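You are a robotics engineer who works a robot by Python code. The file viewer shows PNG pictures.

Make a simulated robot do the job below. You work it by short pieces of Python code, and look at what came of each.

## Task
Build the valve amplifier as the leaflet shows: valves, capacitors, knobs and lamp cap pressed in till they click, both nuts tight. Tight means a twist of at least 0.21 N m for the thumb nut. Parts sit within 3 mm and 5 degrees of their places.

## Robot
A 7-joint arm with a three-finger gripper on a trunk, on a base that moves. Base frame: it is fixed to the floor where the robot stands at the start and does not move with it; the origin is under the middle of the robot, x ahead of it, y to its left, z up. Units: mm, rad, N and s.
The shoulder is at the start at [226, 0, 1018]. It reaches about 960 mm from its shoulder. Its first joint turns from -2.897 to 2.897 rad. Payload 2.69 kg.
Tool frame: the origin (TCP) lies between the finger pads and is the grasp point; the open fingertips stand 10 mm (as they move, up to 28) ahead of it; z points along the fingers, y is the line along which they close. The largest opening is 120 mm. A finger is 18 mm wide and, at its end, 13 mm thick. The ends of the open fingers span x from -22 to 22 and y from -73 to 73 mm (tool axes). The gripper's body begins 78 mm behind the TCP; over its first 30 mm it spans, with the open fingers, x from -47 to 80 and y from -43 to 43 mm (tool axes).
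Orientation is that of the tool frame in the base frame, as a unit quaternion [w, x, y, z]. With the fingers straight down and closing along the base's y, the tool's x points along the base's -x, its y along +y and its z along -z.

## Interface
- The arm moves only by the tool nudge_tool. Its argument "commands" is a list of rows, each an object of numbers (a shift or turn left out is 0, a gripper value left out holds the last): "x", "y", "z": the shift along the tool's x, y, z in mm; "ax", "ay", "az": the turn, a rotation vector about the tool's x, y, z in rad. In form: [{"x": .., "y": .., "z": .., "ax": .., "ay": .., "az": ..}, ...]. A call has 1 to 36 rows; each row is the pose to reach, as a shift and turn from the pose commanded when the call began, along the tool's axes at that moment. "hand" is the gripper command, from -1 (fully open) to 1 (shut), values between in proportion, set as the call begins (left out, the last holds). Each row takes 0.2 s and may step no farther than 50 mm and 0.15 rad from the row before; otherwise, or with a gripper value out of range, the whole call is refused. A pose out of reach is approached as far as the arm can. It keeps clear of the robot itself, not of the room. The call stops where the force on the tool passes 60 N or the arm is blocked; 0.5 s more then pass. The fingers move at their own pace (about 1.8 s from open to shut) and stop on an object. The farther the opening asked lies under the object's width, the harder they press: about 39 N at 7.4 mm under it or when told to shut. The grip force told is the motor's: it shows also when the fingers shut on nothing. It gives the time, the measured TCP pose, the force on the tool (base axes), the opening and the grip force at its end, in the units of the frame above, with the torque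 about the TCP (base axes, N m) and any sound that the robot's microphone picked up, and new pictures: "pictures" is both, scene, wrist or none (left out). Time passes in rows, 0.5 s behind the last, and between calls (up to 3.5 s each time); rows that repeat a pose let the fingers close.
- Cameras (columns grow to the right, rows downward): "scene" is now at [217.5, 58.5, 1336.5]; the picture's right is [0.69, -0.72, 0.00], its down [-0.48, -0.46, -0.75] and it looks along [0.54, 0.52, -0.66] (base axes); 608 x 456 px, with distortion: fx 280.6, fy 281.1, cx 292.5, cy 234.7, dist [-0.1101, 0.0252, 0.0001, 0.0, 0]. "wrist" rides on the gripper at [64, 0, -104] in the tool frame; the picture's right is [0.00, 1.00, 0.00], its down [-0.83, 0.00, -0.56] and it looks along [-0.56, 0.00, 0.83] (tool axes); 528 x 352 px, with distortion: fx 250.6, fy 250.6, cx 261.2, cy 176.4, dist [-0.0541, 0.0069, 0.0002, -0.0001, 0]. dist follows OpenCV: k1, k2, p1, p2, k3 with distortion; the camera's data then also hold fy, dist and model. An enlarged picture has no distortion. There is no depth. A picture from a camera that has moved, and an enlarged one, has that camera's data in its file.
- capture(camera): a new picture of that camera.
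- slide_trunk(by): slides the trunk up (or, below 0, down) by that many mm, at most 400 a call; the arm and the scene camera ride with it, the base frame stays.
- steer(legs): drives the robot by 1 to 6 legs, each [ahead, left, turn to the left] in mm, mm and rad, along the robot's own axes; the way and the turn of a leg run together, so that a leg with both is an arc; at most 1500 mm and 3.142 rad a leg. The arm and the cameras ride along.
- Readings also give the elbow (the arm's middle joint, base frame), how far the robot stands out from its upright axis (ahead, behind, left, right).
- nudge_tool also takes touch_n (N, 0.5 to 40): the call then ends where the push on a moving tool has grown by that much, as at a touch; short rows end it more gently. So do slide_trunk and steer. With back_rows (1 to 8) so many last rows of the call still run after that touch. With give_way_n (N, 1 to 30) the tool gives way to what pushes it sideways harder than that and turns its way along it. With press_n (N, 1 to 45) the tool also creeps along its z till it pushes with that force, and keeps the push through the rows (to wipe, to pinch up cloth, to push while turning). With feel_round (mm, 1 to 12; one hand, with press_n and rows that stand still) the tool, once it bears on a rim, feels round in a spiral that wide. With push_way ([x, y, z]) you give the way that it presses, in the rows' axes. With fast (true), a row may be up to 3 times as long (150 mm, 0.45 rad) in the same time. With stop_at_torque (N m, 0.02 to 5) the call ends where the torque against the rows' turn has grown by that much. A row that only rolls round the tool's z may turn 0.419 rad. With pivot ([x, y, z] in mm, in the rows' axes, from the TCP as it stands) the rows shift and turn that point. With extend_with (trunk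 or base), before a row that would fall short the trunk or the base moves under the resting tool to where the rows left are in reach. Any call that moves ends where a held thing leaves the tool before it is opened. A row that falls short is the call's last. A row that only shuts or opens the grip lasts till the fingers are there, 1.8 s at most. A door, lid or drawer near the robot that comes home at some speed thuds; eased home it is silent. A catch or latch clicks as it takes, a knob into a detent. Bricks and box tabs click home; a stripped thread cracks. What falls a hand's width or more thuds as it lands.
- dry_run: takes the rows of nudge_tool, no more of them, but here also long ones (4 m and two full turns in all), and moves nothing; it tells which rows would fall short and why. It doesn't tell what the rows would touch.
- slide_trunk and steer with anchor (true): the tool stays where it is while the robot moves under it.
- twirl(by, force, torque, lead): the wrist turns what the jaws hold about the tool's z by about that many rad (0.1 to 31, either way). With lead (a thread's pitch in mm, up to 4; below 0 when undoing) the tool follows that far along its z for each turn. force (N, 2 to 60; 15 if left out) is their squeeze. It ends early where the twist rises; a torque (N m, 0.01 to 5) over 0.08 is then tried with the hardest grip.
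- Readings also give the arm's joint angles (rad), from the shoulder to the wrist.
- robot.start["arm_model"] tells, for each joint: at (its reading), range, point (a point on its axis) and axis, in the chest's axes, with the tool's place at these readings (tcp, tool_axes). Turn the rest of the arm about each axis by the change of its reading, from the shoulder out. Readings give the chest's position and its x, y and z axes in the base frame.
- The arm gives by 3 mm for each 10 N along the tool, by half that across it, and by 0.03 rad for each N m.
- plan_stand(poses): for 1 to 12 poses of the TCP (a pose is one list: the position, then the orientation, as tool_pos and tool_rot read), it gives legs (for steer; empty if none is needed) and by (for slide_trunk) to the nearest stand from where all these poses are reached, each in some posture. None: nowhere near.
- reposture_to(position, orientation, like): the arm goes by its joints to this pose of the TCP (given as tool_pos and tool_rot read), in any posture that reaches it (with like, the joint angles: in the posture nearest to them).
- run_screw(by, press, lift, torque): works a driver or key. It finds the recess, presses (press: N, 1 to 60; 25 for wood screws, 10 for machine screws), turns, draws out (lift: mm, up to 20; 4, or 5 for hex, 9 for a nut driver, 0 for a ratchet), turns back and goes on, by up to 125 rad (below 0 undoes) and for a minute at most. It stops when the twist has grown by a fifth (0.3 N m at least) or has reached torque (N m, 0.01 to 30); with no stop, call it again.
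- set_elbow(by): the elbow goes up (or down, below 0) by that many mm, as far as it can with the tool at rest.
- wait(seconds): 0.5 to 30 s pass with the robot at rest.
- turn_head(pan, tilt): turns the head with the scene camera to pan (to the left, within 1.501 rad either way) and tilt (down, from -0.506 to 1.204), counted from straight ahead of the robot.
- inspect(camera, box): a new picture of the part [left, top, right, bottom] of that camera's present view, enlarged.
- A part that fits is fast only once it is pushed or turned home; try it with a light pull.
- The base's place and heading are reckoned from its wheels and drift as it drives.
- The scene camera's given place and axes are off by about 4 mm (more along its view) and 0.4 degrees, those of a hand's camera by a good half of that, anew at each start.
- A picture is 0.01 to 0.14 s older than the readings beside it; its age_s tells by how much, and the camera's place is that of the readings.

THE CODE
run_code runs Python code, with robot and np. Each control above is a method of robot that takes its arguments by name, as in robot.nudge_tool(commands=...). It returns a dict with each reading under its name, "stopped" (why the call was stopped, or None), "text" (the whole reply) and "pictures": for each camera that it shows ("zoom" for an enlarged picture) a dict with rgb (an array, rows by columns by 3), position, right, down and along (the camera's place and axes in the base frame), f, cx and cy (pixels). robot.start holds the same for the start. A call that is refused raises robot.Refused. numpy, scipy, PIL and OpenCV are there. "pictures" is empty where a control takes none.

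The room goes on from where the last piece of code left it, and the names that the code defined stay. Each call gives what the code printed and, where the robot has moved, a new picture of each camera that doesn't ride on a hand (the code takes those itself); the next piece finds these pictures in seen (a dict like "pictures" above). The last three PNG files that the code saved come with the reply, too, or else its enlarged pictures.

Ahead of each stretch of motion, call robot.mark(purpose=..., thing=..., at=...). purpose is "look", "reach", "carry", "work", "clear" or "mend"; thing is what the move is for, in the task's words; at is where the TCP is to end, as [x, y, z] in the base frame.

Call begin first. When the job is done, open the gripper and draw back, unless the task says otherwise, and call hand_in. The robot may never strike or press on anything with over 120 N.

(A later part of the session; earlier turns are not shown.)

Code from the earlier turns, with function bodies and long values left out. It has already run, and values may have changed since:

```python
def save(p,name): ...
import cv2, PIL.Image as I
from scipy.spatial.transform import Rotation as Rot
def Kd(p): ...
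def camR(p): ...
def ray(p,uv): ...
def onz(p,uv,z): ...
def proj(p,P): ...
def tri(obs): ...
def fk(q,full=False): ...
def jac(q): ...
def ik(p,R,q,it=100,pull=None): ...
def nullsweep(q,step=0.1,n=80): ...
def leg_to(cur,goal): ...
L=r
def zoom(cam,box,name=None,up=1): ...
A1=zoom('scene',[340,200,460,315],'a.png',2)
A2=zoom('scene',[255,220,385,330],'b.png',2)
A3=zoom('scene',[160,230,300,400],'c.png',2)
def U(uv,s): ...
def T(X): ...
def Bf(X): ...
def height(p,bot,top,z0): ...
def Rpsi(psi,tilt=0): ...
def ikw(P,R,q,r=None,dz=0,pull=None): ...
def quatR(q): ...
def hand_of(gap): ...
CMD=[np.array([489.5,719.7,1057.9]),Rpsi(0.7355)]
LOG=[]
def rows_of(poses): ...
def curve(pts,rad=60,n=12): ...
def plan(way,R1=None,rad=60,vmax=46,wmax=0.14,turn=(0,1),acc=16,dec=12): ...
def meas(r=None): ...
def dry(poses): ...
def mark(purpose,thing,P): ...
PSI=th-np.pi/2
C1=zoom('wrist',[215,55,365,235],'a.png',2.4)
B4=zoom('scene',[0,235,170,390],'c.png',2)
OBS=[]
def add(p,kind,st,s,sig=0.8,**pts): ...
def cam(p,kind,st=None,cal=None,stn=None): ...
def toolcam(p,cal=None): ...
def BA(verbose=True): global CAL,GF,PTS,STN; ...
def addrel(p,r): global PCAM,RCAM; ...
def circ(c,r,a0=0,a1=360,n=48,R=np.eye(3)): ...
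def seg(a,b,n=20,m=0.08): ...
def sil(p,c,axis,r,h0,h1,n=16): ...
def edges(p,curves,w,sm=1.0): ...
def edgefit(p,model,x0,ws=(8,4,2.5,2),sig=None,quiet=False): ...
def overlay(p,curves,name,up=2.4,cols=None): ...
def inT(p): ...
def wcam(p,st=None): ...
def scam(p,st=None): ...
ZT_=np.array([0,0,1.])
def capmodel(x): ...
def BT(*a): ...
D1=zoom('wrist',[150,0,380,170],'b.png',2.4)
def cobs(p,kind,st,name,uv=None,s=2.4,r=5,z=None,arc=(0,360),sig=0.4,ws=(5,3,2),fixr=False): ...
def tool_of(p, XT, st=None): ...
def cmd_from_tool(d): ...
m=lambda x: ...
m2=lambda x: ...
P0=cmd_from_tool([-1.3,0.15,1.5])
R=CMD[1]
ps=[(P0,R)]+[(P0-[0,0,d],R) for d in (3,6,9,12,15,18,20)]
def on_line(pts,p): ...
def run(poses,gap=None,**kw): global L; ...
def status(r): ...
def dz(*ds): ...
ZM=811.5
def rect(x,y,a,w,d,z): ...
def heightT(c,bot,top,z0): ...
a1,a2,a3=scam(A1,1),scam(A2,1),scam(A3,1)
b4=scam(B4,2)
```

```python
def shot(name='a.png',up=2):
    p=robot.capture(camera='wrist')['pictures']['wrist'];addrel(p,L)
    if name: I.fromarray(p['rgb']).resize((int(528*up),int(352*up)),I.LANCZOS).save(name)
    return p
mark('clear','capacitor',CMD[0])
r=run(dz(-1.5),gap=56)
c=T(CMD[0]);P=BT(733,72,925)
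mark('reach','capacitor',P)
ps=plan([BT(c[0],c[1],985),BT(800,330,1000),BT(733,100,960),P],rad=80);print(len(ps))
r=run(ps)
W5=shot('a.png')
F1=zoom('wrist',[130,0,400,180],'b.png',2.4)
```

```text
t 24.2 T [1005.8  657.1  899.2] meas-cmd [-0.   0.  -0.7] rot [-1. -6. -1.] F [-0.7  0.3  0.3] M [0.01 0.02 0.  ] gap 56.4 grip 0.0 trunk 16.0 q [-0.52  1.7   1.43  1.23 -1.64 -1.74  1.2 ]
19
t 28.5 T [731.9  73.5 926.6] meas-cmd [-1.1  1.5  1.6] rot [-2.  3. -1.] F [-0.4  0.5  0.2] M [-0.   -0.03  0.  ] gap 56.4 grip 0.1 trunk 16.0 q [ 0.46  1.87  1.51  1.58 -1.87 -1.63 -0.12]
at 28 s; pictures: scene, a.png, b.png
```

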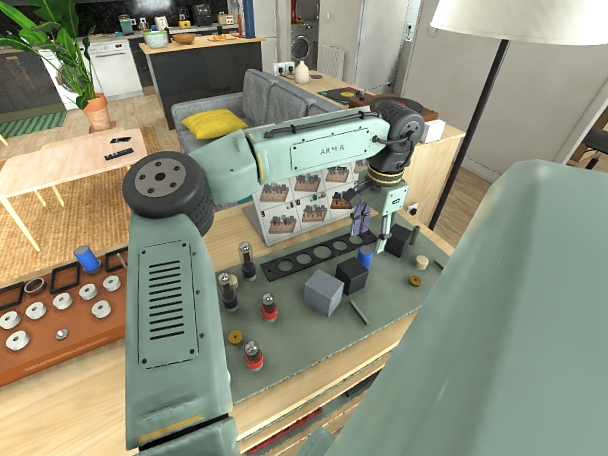

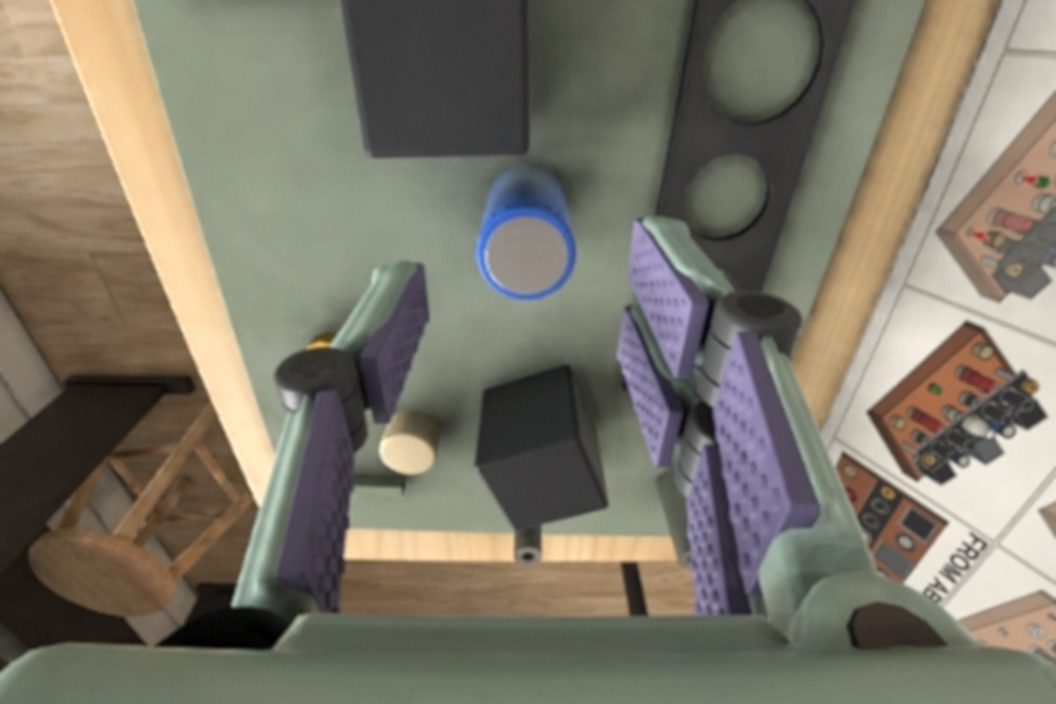

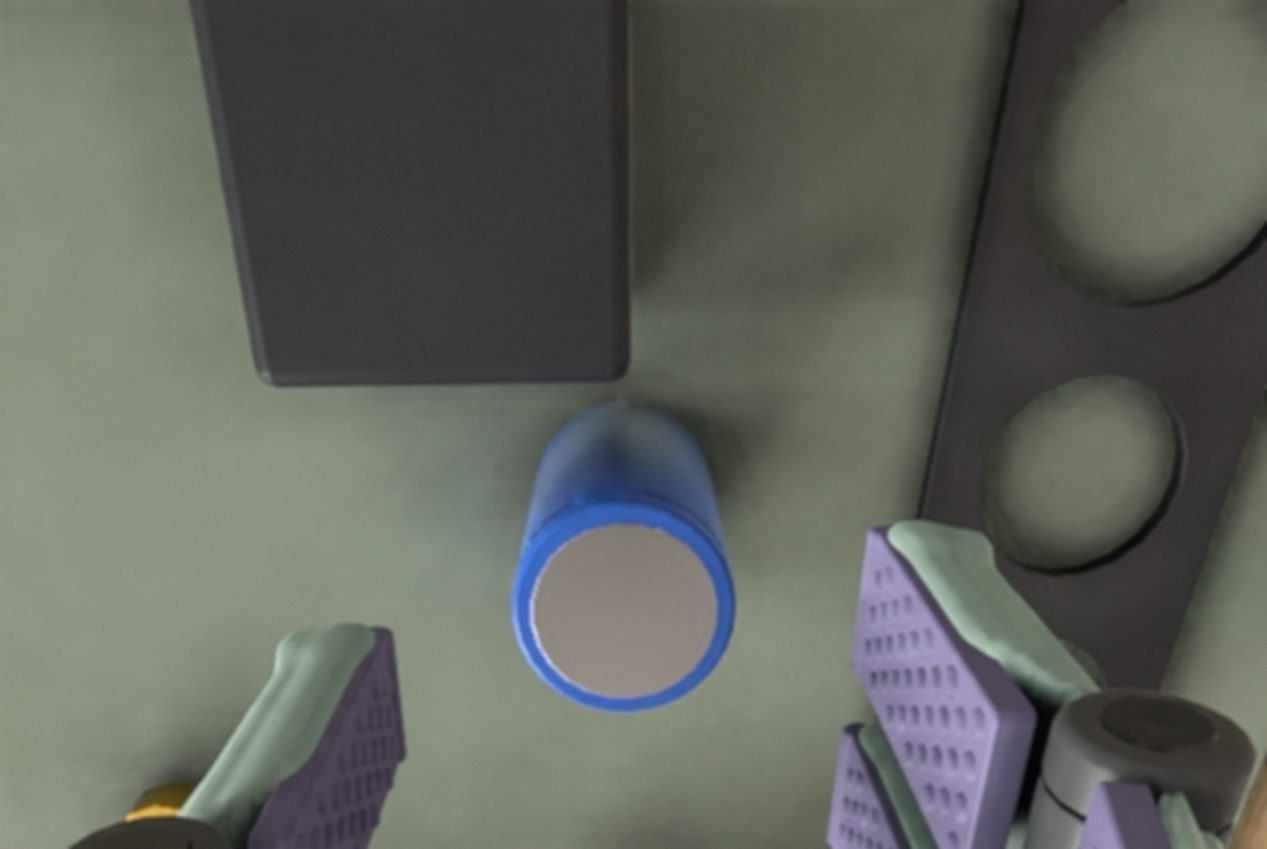

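```python
F2=zoom('wrist',[170,170,330,290],'c.png',2.4);L5=L
tc=toolcam(F1);x=edgefit(tc,lambda x:[circ(x,14.03)],[0,0,55],ws=(8,4,2))
x=edgefit(tc,lambda x:[circ((x[0],x[1],54.8),x[2])],[x[0],x[1],14],ws=(4,2))
P=cmd_from_tool([x[0],x[1],54.8+9]);print(T(P))
mark('reach','capacitor',P)
r=run(plan([P],vmax=30,dec=6))
r=run(dz(0),gap=20)
G=zoom('wrist',[160,40,370,250]);tc=toolcam(G);x=edgefit(tc,lambda x:[circ(x,14.03)],[0,0,-9])
c=T(CMD[0]);P=BT(1004.8,784.9,917)
ps=plan([BT(c[0],c[1],965),BT(830,400,1030),BT(985,740,1000),P+[0,0,35],P],rad=100,dec=8);print(len(ps));dry(ps)
mark('carry','capacitor',P)
r=run(ps)
E1=zoom('wrist',[195,60,330,170],'a.png',2.4);addrel(E1,L)
E2=zoom('scene',[0,235,80,305],'b.png',2)
```

```text
fit [-1.    0.1  53.72] inl 48/48 med 0.02
   fit [-1.45  0.11 14.13] inl 48/48 med 0.14
[733.11  70.55 861.2 ]
t 29.9 T [730.1  70.5 862.9] meas-cmd [-3.  -0.1  1.7] rot [-2.  3. -1.] F [ 0.1  0.1 -0.2] M [ 0.03 -0.   -0.02] gap 56.4 grip 0.0 trunk 16.0 q [ 0.46  1.79  1.58  1.62 -1.79 -1.55 -0.15]
t 31.0 T [730.4  70.7 862.9] meas-cmd [-2.8  0.1  1.7] rot [-2.  3. -1.] F [0.1 0.  0. ] M [0.01 0.02 0.02] gap 33.1 grip 38.7 trunk 16.0 q [ 0.46  1.79  1.58  1.62 -1.79 -1.55 -0.15]
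   fit [ 0.88  0.09 -9.13] inl 48/48 med 0.01
24
every row is in reach
t 36.1 T [1004.5  783.3  917.9] meas-cmd [-0.3 -1.6  0.9] rot [-2.  3. -1.] F [-0.   0.4 -0.1] M [0.02 0.03 0.01] gap 33.1 grip 38.4 trunk 16.0 q [-0.56  1.73  1.45  0.94 -1.63 -1.76  1.53]
at 36 s; pictures: scene, c.png, a.png, b.png
```

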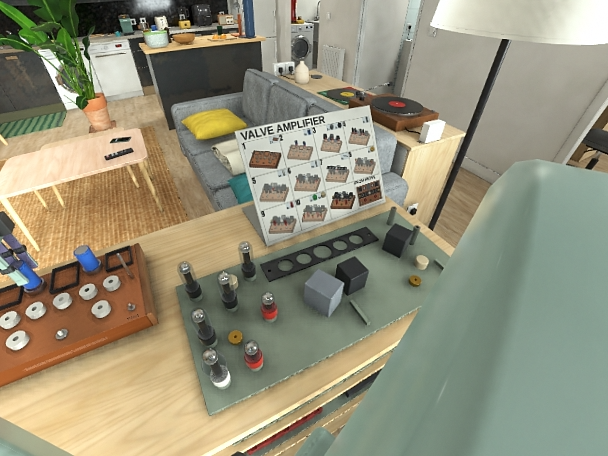

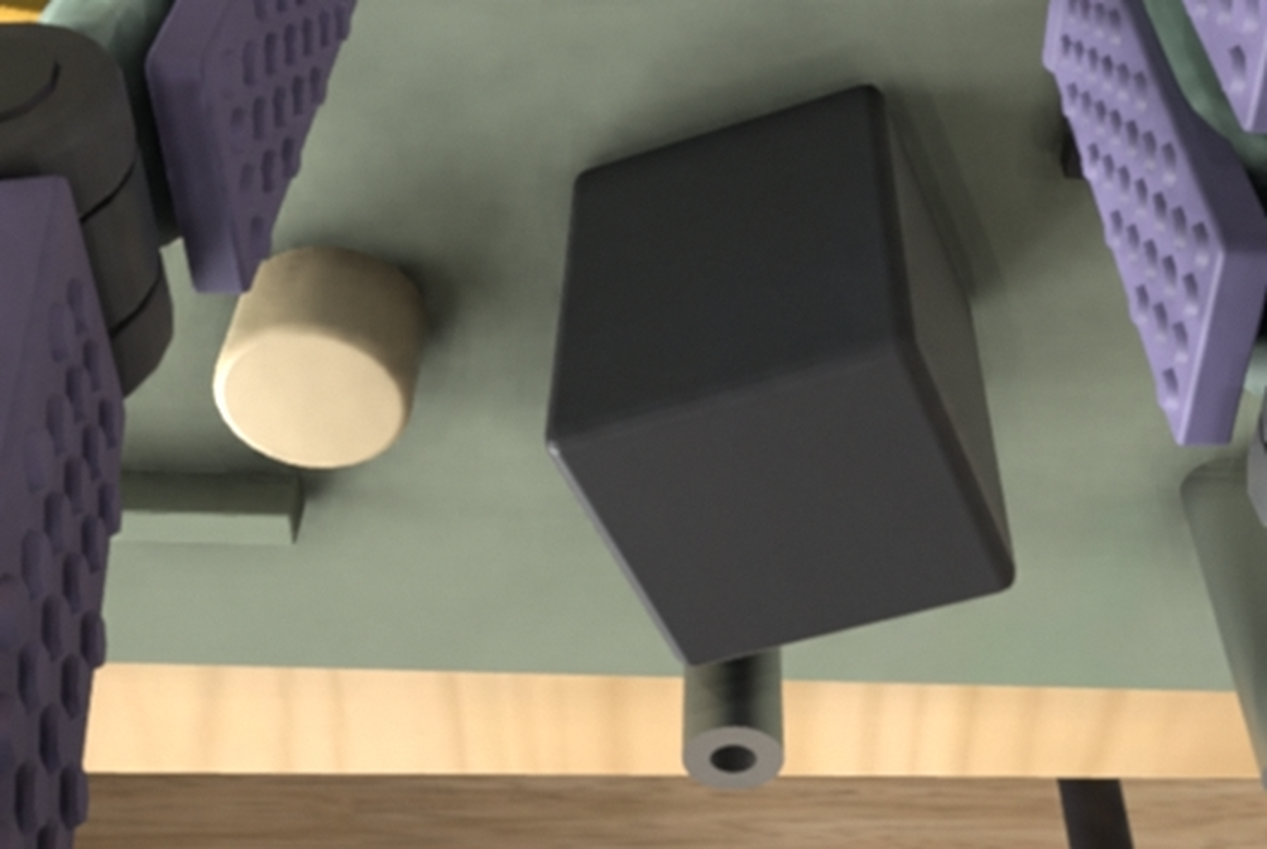

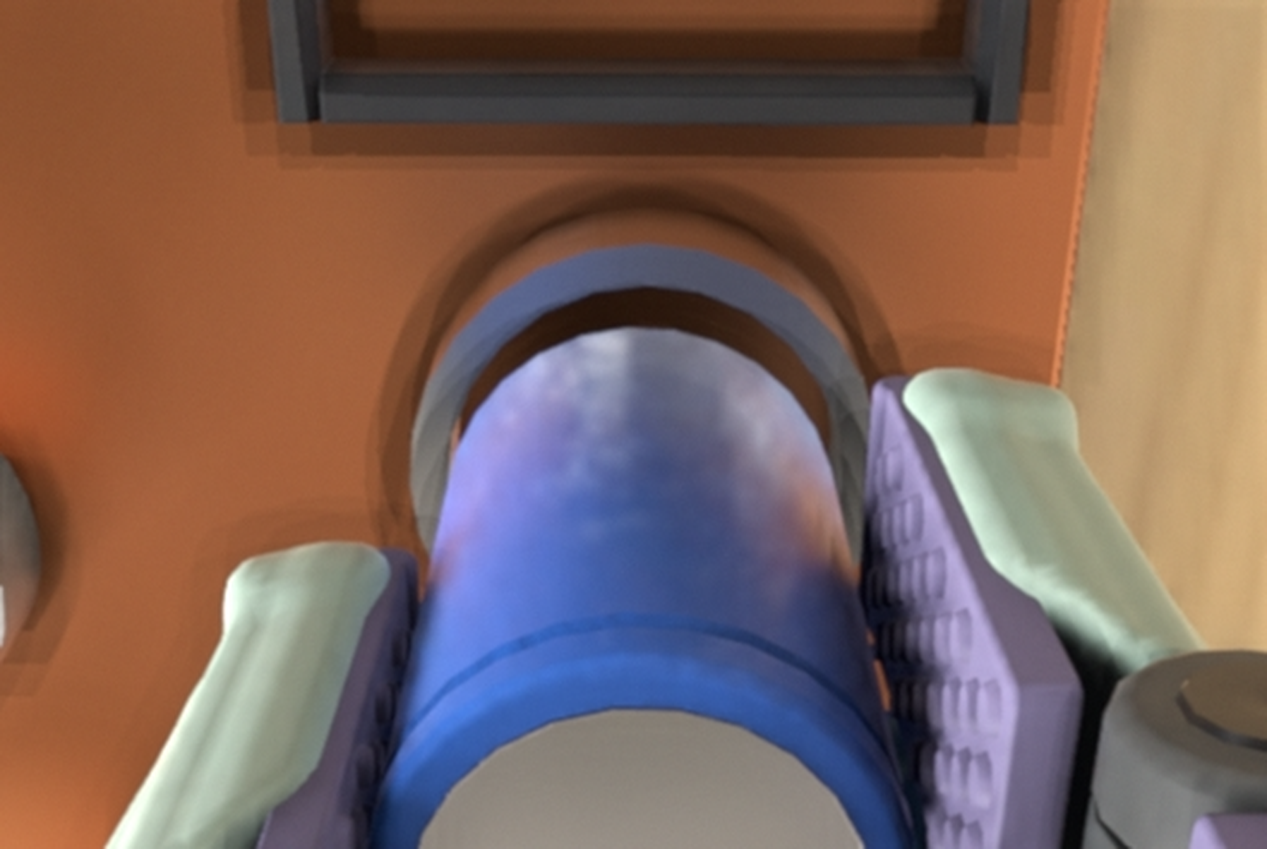

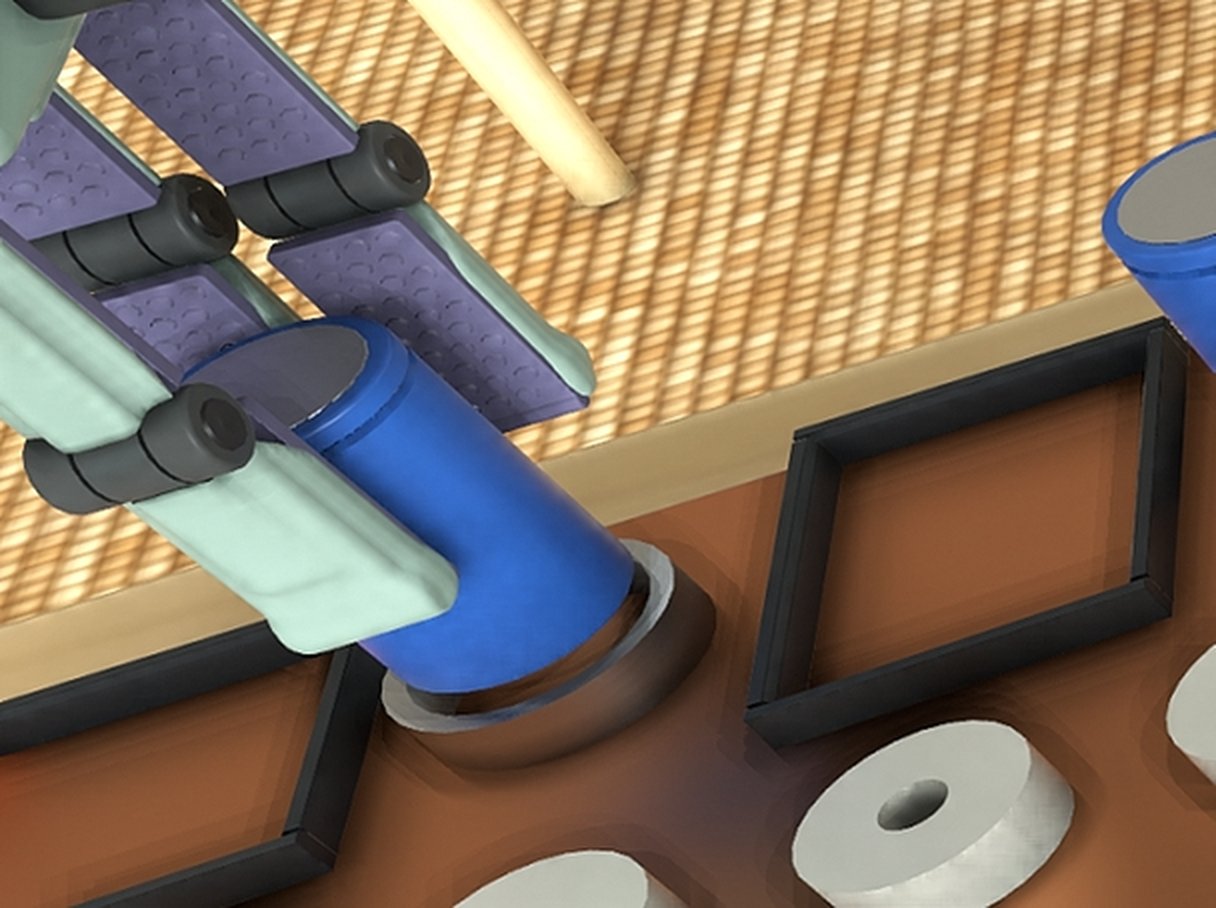

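```python
tc=toolcam(E1)
xr=edgefit(tc,lambda x:[circ((x[0],x[1],x[2]),21.0,-85,70),circ((x[0],x[1],x[2]),17.3,-60,60)],[1,0.5,57],ws=(4,2))
m=lambda x:[circ((x[0],x[1],x[2]),17.,-70,70)]+sil(tc,(x[0],x[1],x[2]),ZT_,17.,-15,-1)
xc=edgefit(tc,m,[0.8,0,50],ws=(3,2));overlay(tc,m(xc)+[circ(xr,21,-90,90)],'a.png',1.6)
sc=scam(E2,2)
xs=edgefit(sc,lambda x:[circ((x[0],x[1],859.5),17.3,170,330),circ((x[0],x[1],859.5),21,130,350)],[1003.1,783.5],ws=(4,2))
m2=lambda x:[circ((x[0],x[1],x[2]),17.,130,280)]+sil(sc,(x[0],x[1],x[2]),ZT_,17.,2,15)
xs2=edgefit(sc,m2,[xs[0]-(xr[1]-xc[1]),xs[1],866],ws=(5,3,2),sig=[0.02,5,5]);overlay(sc,m2(xs2)+[circ((xs[0],xs[1],859.5),21,100,350)],'b.png',1.5)
```

```text
fit [ 1.85  0.86 58.2 ] inl 95/96 med 0.33
   fit [ 0.82  0.45 51.46] inl 80/80 med 0.09
   fit [1003.16  783.32] inl 87/96 med 0.26
   fit [1002.74  782.15  864.8 ] inl 74/80 med 0.26
at 36 s; pictures: a.png, b.png
```

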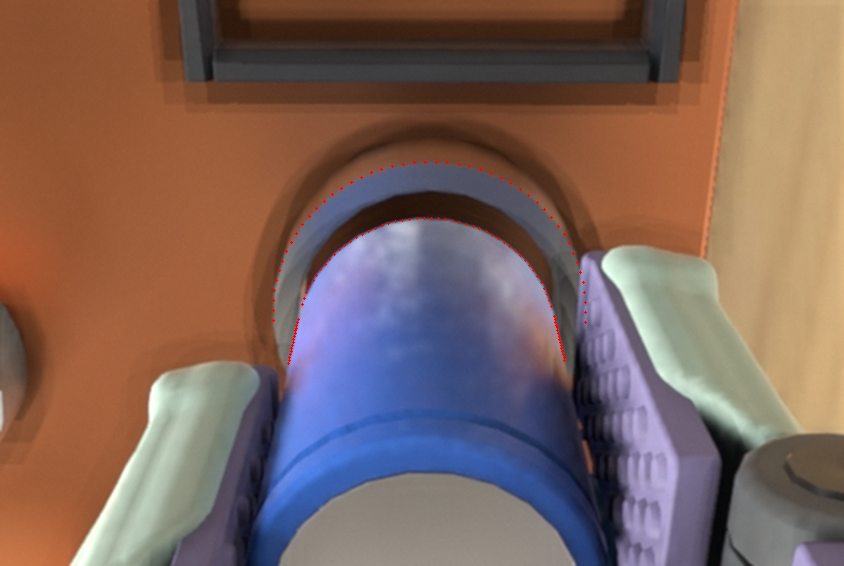

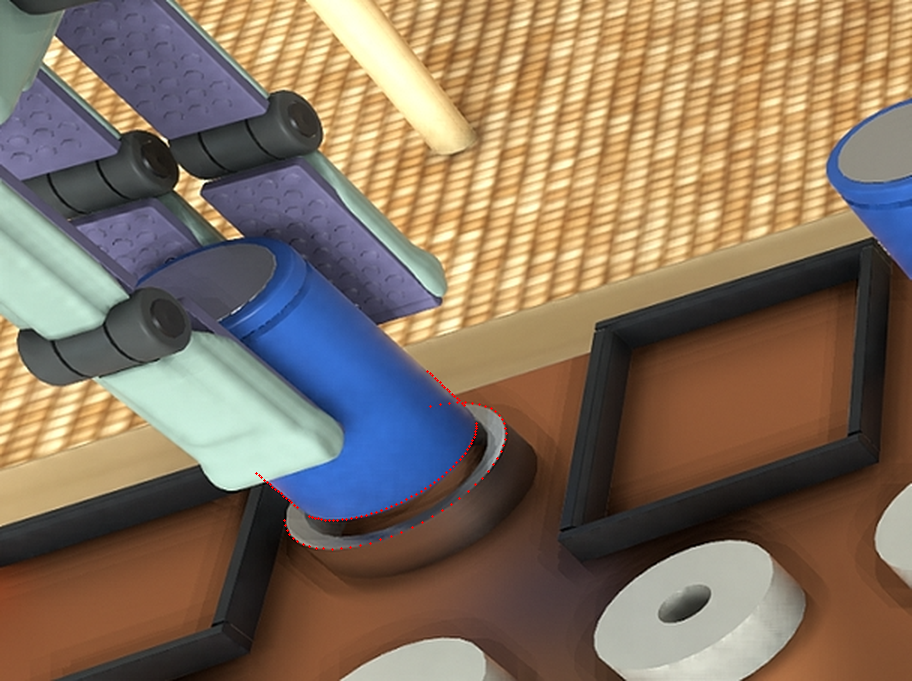

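```python
P0=cmd_from_tool([1.1,0.4,2]);R=CMD[1]
ps=[(P0,R)]+[(P0-[0,0,d],R) for d in (4,8,12,15,18,21,23)]
mark('work','capacitor',P0-[0,0,16])
r=run(ps,touch_n=13)
r=run(dz(1.5,1.5))
```

```text
t 38.4 T [1004.8  785.1  900.7] meas-cmd [-0.4 -0.9  0. ] rot [-3.  5. -1.] F [-2.6 -3.   1.6] M [-0.02  0.03  0.  ] gap 33.1 grip 38.7 trunk 15.0 q [-0.56  1.7   1.45  0.95 -1.61 -1.75  1.53]
  >> heard: snap
  >> stopped in row 8: the force on the tool changed by as much as was asked; the commanded pose now lies on the row's line, as far along as the tool got
t 38.8 T [1004.8  785.1  900.7] meas-cmd [-0.4 -0.9 -1.5] rot [-3.  5. -1.] F [-2.  -2.9  0.9] M [-0.    0.04  0.03] gap 33.1 grip 39.1 trunk 15.0 q [-0.56  1.7   1.45  0.95 -1.61 -1.75  1.53]
at 39 s; pictures: scene
```

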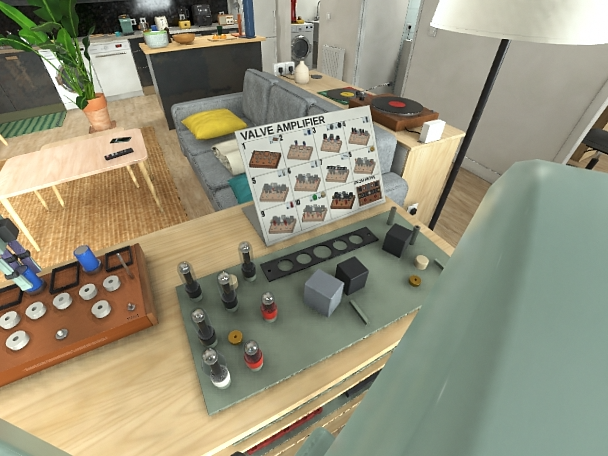

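```python
r=run(dz(2,2.5))
assert meas()[0][2]<902 and T(r['wrist_force'])[2]<-1.5
mark('clear','capacitor',CMD[0])
r=run(dz(-2),gap=76)
c=T(CMD[0]);P=BT(740.6,-45.7,930)
mark('reach','black transformer',P)
ps=plan([BT(c[0],c[1],985),BT(800,350,1010),BT(742,10,965),P],Rpsi(PSI+np.radians(22)),rad=80,turn=(0.2,0.95));print(len(ps));dry(ps)
r=run(ps)
W6=shot('a.png');L6=L
F3=zoom('wrist',[170,40,360,200],'b.png',2.4)
```

```text
t 39.3 T [1004.8  785.1  900.7] meas-cmd [-0.4 -0.9 -4. ] rot [-3.  5. -1.] F [ 0.9 -4.5 -5. ] M [ 0.01 -0.04  0.01] gap 33.1 grip 38.8 trunk 15.0 q [-0.56  1.7   1.45  0.95 -1.61 -1.75  1.53]
t 40.3 T [1004.7  786.9  901.8] meas-cmd [-0.5  0.9 -0.9] rot [-2.  3. -1.] F [-1.3 -0.2  0.1] M [ 0.    0.01 -0.04] gap 76.1 grip 0.0 trunk 15.0 q [-0.56  1.7   1.45  0.95 -1.61 -1.75  1.53]
24
every row is in reach
t 45.5 T [738.1 -45.5 931.5] meas-cmd [-2.5  0.2  1.5] rot [ 6. -3.  1.] F [-0.1  0.4  0.5] M [-0.01  0.02 -0.02] gap 76.1 grip 0.0 trunk 15.0 q [ 0.84  1.86  1.62  1.05 -1.84 -1.67 -0.36]
at 45 s; pictures: scene, a.png, b.png
```

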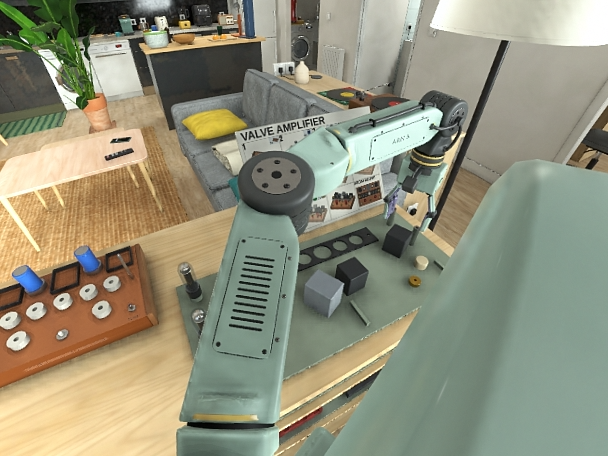

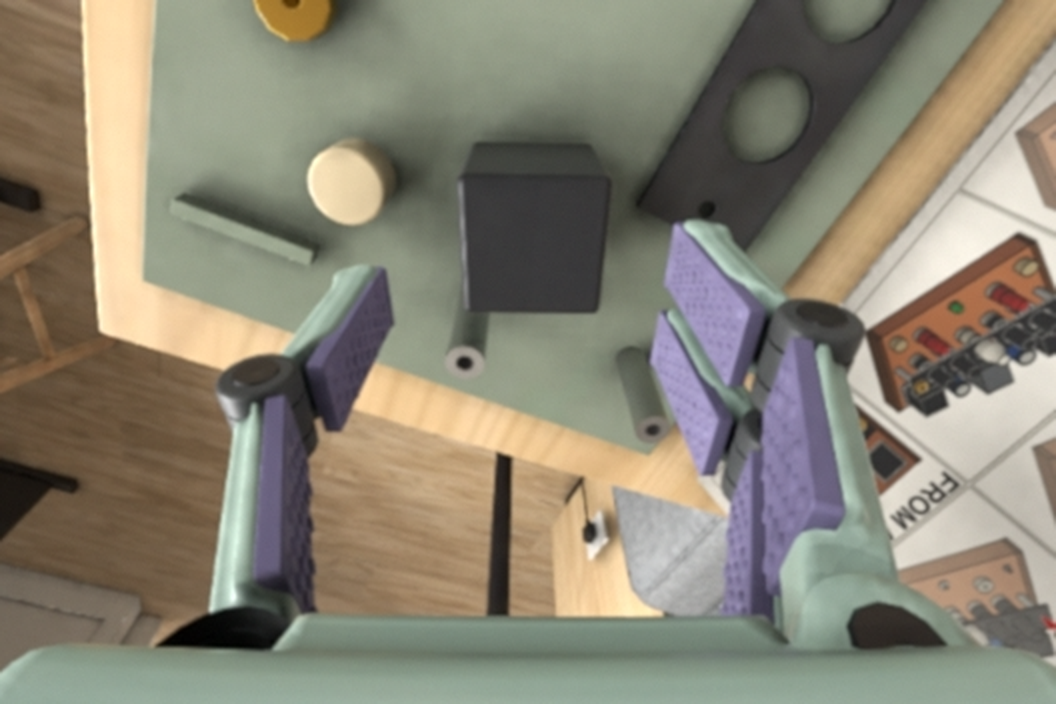

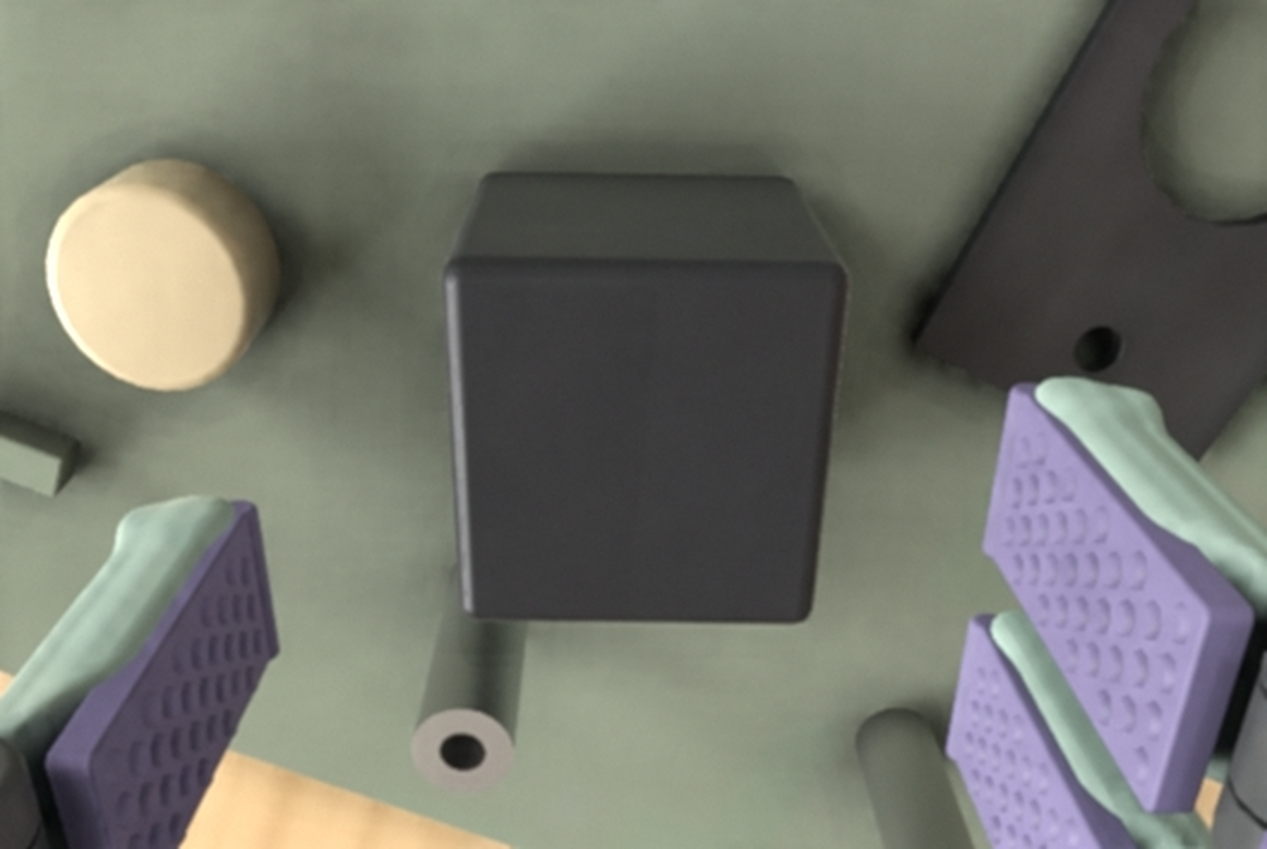

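```python
def boxsil(p,x,y,a,wx,wy,z0,z1,rho=1.5,which=None,n=16,R=None):
    # silhouette curves of a rounded box between z0 and z1
    c,s=np.cos(a),np.sin(a);Rz=np.array([[c,-s,0],[s,c,0],[0,0,1]]);R=Rz if R is None else R@Rz
    ctr=np.array([x,y,(z0+z1)/2]);h=np.array([wx/2-rho,wy/2-rho,abs(z1-z0)/2-rho]);o=R.T@(np.array(p['position'])-ctr);out={}
    for k in range(3):
        i,j=[m for m in range(3) if m!=k]
        for si in(-1,1):
            for sj in(-1,1):
                key='xyz'[i]+'-+'[si>0]+'xyz'[j]+'-+'[sj>0]
                if which is None and (si*o[i]>h[i]+rho)==(sj*o[j]>h[j]+rho): continue
                if which is not None and key not in which: continue
                A=np.zeros(3);A[i]=si*h[i];A[j]=sj*h[j];B=A.copy();A[k]=-h[k];B[k]=h[k]
                nn=np.cross(B-A,A-o);nn/=np.linalg.norm(nn)
                if nn[i]*si+nn[j]*sj<0: nn=-nn
                out[key]=seg(A+rho*nn,B+rho*nn,n)@R.T+ctr
    return list(out.values())
tc=toolcam(F3);zb=930.8-ZM
m=lambda x:boxsil(tc,x[0],x[1],x[2],x[3],x[4],x[5],zb)
x=edgefit(tc,m,[0,1.5,0,50,50,zb-57],ws=(8,4,2),sig=[9,9,1,9,9,3]);overlay(tc,m(x),'a.png',1.8);xb=x
cobs(F3,'w',6,'sp2',(463,751),r=2.9);cobs(F3,'w',6,'ph1',(1098,348),r=3.3)
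add(W6,'w',6,2,sp1=(652,429));add(F2,'w',5,2.4,sp2=(733,758),knobR=(312,402));add(F3,'w',6,2.4,knobR=(147,288))
OBS[:]=[o for o in OBS if not(o[0] is C1 and o[3]=='knobR')]
BA()
```

```text
fit [-2.41  3.35  0.   52.48 50.04 63.77] inl 86/96 med 0.19
sp2 w 6 [ 734.41 -104.39    3.53] 863.8
ph1 w 6 [813.77 -17.94   3.82] 815.4
cal w [-0.26 -0.74 -1.7   1.82 -2.52 -2.25] +- [0.4  0.92 1.18 2.   1.74 1.48]
cal s [ 1.34 -3.58  5.44  1.65  0.04  0.5 ] +- [1.38 1.61 1.28 2.37 2.1  1.56]
finger [ 8.89 13.07 23.84  0.44] rms 0.3622382823323868 0.2451546770788666
C [928.2 719.6 860.7] [0.7 0.8 1.6]
FL [866.  799.2 860.7] [0.8 0.9 1.6]
FR [866.5 639.9 860.7] [0.6 0.6 1.5]
L1 [927.8 824.1 860.7] [0.8 1.  1.6]
L2 [928.  773.4 860.7] [0.8 0.9 1.6]
R1 [928.5 615.  860.7] [0.6 0.6 1.6]
R2 [928.4 665.9 860.7] [0.6 0.7 1.6]
cap1 [612.6  61.4 871. ] [0.7 0.8 1.3]
cap2 [732.7  71.3 871. ] [1.1 0.7 1.3]
knobR [666.1 -64.1 829.3] [0.6 0.9 1.6]
lamp [843.5 718.8 859. ] [1.2 1.7 2.3]
matBL [890.3 491.  810.8] [3.9 2.2 5.7]
nutL [701.3 409.4 823.1] [0.8 0.6 1.8]
nutR [632.7  -7.7 823. ] [0.9 1.1 1.8]
pc1 [855.9 288.9 815. ] [1.1 0.6 1.6]
pc2 [799.1 291.2 815. ] [0.9 0.6 1.6]
pc3 [842.7 -31.9 815. ] [1.2 0.9 1.6]
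pc4 [785.2 -28.9 815. ] [1.1 0.9 1.6]
ph0 [828.2 276.9 815. ] [1.  0.6 1.6]
ph1 [814.6 -18.3 815. ] [0.9 0.8 1.6]
ringL [1003.7  783.5  859.8] [0.8 1.1 1.7]
ringR [1004.3  655.9  859.8] [0.6 0.7 1.7]
rodR [928.3 571.8 926.9] [0.6 0.6 1.5]
rodRb [928.6 572.  847.3] [0.7 0.7 1.7]
sp1 [ 824.2 -105.3  866.9] [1.4 1.1 1.6]
sp2 [ 734.5 -102.7  866.9] [0.8 1.1 1.6]
tone [844.8 581.9 861. ] [0.6 0.6 1.6]
at 45 s; pictures: a.png
```

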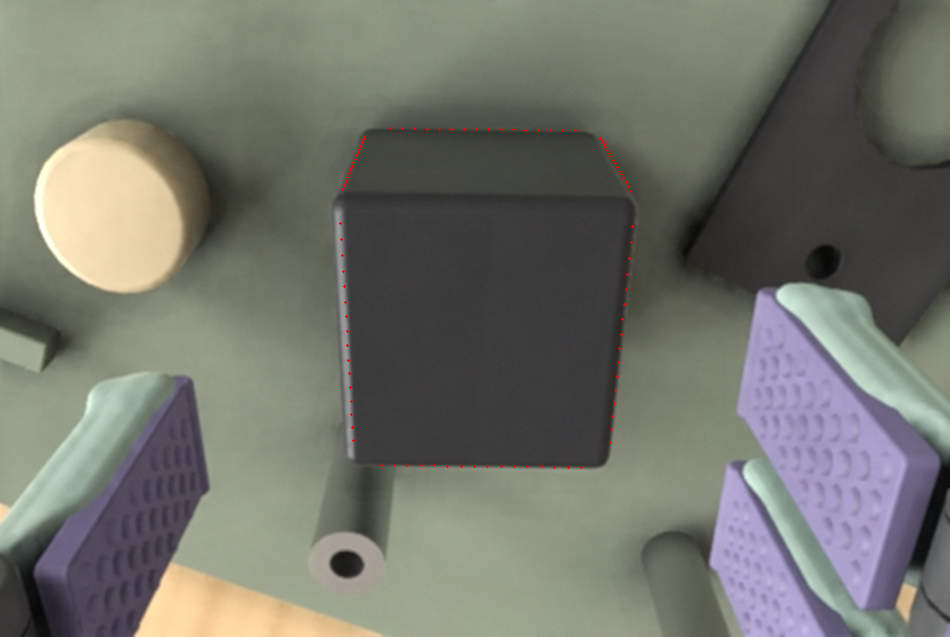

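```python
tc=toolcam(F3)
for z in (62,63.5):
    print([onz(tc,U(uv,2.4),z+1).round(1)[:2].tolist() for uv in [(445,290),(460,590),(847,290),(814,590),(640,622),(640,257),(640,277)]])
print('bottom',[onz(tc,U(uv,2.4),zb-1).round(1)[:2].tolist() for uv in [(640,174),(481,182),(796,186)]])
d1=wcam(D1,4)
for z in (856,):
    print('frR top outer',[onz(d1,U(uv,2.4),z).round(1)[:2].tolist() for uv in [(441,487),(777,487),(610,501)]],'frC',[onz(d1,U(uv,2.4),z).round(1)[:2].tolist() for uv in [(356,47),(858,47),(600,48)]])
print('frR floor inner',[onz(d1,U(uv,2.4),847.5).round(1)[:2].tolist() for uv in [(468,505),(751,505)]],'outer floor',onz(d1,U((610,475),2.4),847.5),'frC floor',[onz(d1,U(uv,2.4),847.5).round(1)[:2].tolist() for uv in [(383,18),(836,18)]])
G1=zoom('scene',[40,235,140,310],'a.png',2)
```

```text
[[19.9, -22.5], [-22.7, -23.2], [20.2, 28.3], [-22.4, 28.0], [-27.8, 2.9], [24.1, 2.1], [21.7, 2.1]]
[[19.5, -22.7], [-23.5, -23.4], [19.8, 28.6], [-23.2, 28.2], [-28.6, 2.9], [23.7, 2.1], [21.3, 2.1]]
bottom [[23.4, 2.8], [22.1, -22.8], [21.8, 28.0]]
frR top outer [[974.7, 625.7], [1034.1, 625.9], [1004.6, 623.4]] frC [[967.1, 689.7], [1041.1, 689.8], [1003.1, 689.6]]
frR floor inner [[978.2, 620.1], [1030.6, 620.2]] outer floor [1004.5   625.63  847.5 ] frC floor [[970.1, 693.5], [1038.8, 693.6]]
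at 45 s; pictures: a.png
```

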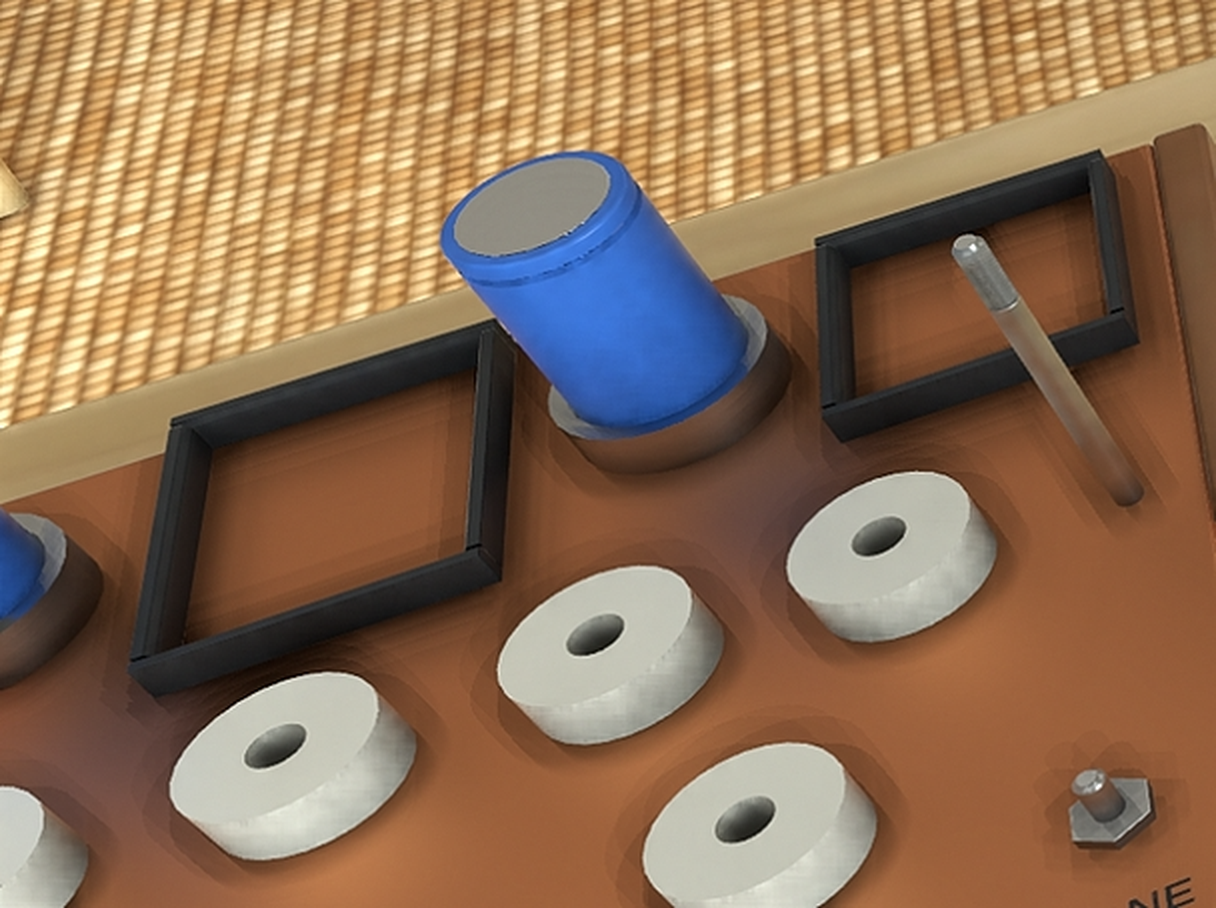

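```python
P=cmd_from_tool([-2,2.5,zb-47]);print(T(P))
mark('reach','black transformer',P)
r=run(plan([P+[0,0,40],P],rad=30,vmax=30,dec=6))
r=run(dz(0),gap=38)
G=zoom('wrist',[140,40,390,280],'c.png',1.6)
c=T(CMD[0]);P=BT(1005.3,597.3,913)
ps=plan([BT(c[0],c[1],965),BT(790,300,1020),BT(995,560,1005),P+[0,0,40],P],Rpsi(PSI+0.004),rad=100,dec=8,turn=(0.1,0.8));print(len(ps))
mark('carry','black transformer',P)
r=run(ps)
E1=zoom('wrist',[165,30,360,200],'a.png',2.4);addrel(E1,L)
E2=zoom('scene',[80,215,160,285],'b.png',2)
```

```text
[743.67 -46.62 857.7 ]
t 46.9 T [741.4 -46.2 859.2] meas-cmd [-2.3  0.4  1.5] rot [ 3. -3.  1.] F [ 0.3 -0.8 -0.4] M [ 0.01  0.01 -0.02] gap 76.1 grip 0.2 trunk 15.0 q [ 0.82  1.76  1.67  1.12 -1.78 -1.57 -0.38]
t 48.1 T [741.9 -45.9 859.8] meas-cmd [-1.8  0.8  2.1] rot [ 3. -3. -1.] F [-0.5 -0.3  0.1] M [-0.   -0.01 -0.03] gap 52.1 grip 38.5 trunk 15.0 q [ 0.82  1.76  1.67  1.12 -1.78 -1.57 -0.38]
23
t 53.6 T [1008.   595.9  911.3] meas-cmd [ 2.7 -1.4 -1.7] rot [-2. -4. -0.] F [-0.6  0.  -7.2] M [ 0.01 -0.   -0.01] gap 52.1 grip 39.0 trunk 15.0 q [-0.45  1.72  1.42  1.28 -1.67 -1.75  1.07]
at 54 s; pictures: scene, c.png, a.png, b.png
```

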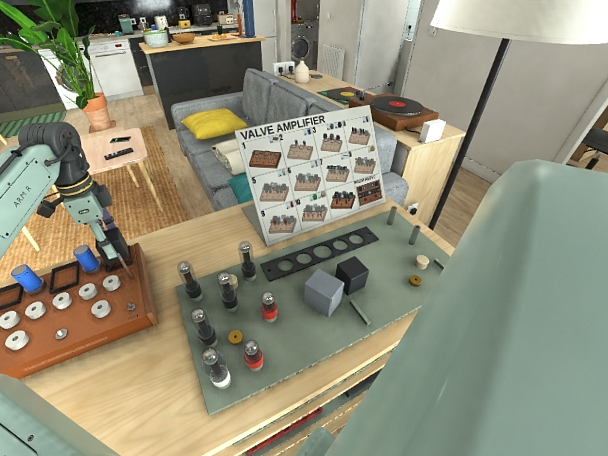

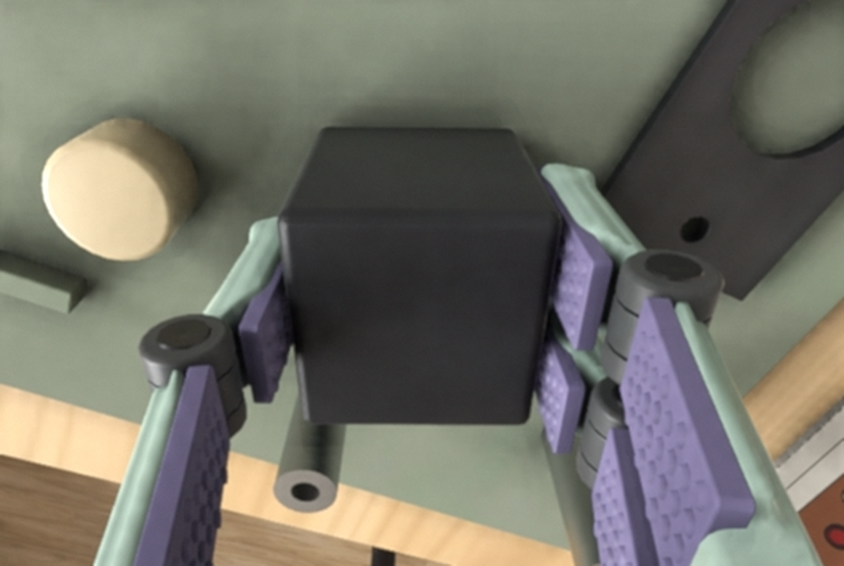

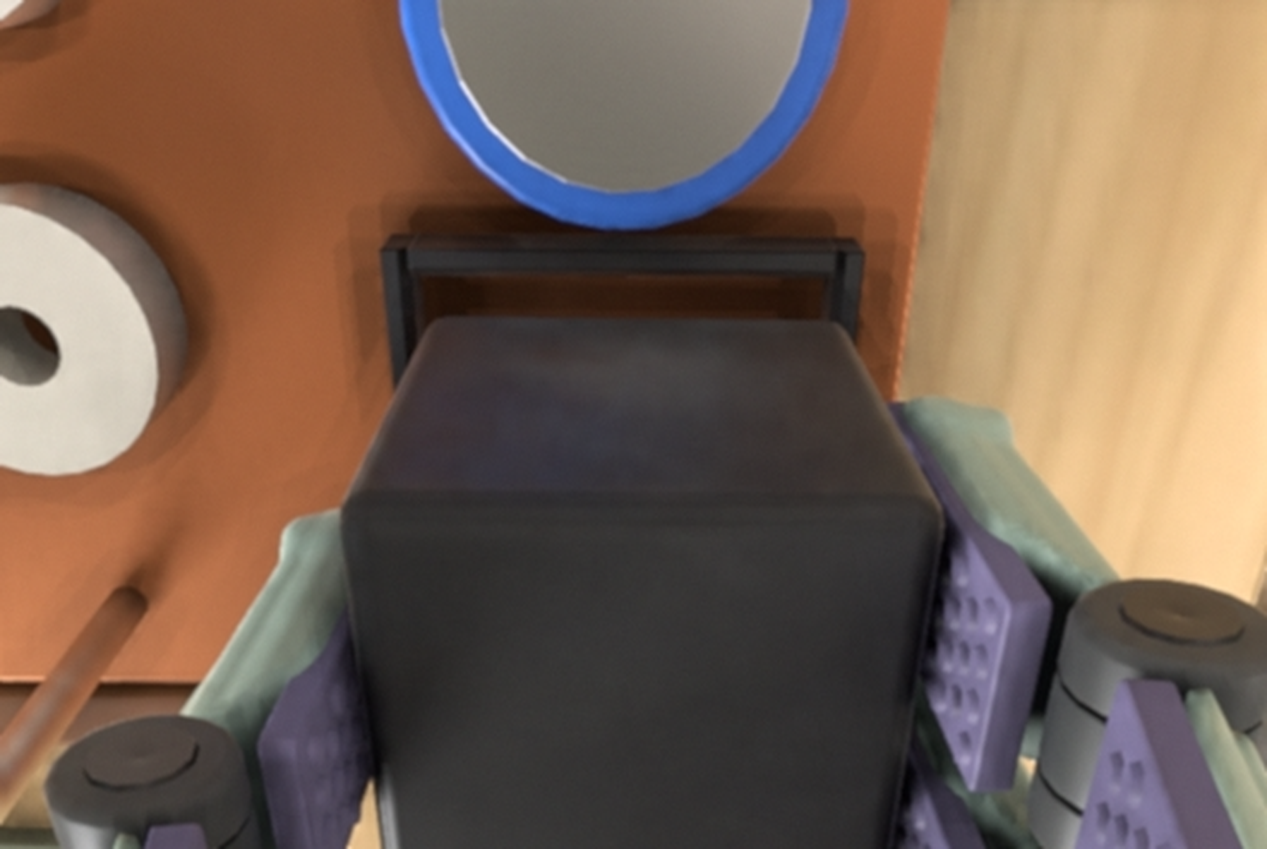

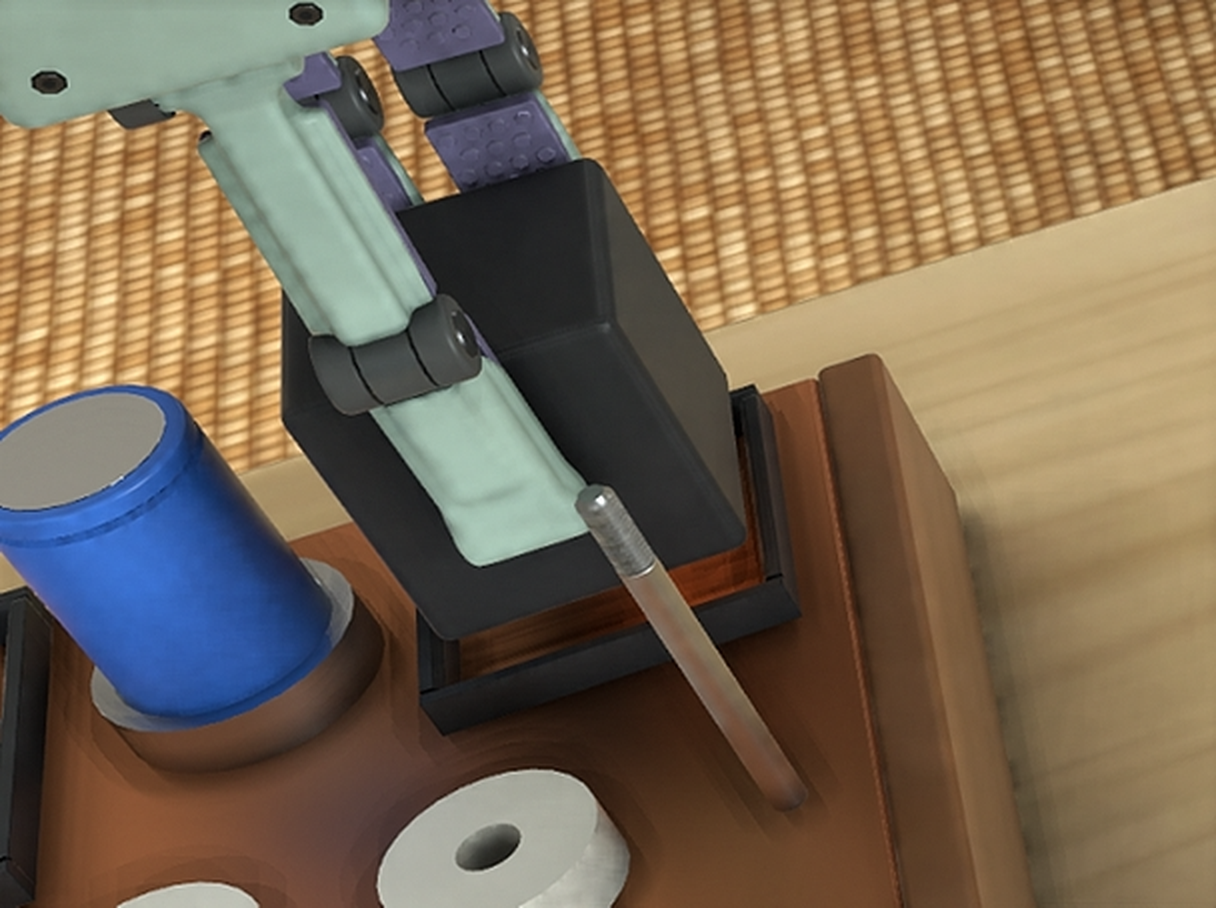

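```python
tc=toolcam(E1)
m=lambda x:boxsil(tc,x[0],x[1],x[2],52,52,x[3],x[4],rho=2,which=['x+z+','x+y-','x+y+'])+[c[8:] for c in boxsil(tc,x[0],x[1],x[2],52,52,x[3],x[4],rho=2,which=['y-z-','y+z-'])]
xb=edgefit(tc,m,[0,0.2,0,-9,47],ws=(6,3,2),sig=[5,5,.1,3,3]);overlay(tc,m(xb),'a.png',1.8)
def frame_from(tc,a,b,W,s=2.4):
    # two outer top corners of the near wall with known width W
    A1_,B1_=onz(tc,U(a,s),50),onz(tc,U(b,s),50);k=W/np.linalg.norm(A1_-B1_);o=tc['position']
    return o+(A1_-o)*k,o+(B1_-o)*k
for W in (59.4,60):
    A,B=frame_from(tc,(382,251),(864,254),W);print(A,B,(A+B)/2-[W/2,0,0],np.arctan2(A[0]-B[0],B[1]-A[1]))
print('inner',onz(tc,U((620,274),2.4),A[2]))
```

```text
fit [ -1.54   0.03   0.01 -12.51  51.37] inl 49/64 med 0.26
[ 31.37 -31.69  53.34] [31.34 27.71 53.34] [ 1.66 -1.99 53.34] 0.00044307608270651165
[ 31.03 -32.    54.94] [31.   28.   54.94] [ 1.01 -2.   54.94] 0.00044307608270650206
inner [28.44 -2.37 54.94]
at 54 s; pictures: a.png
```

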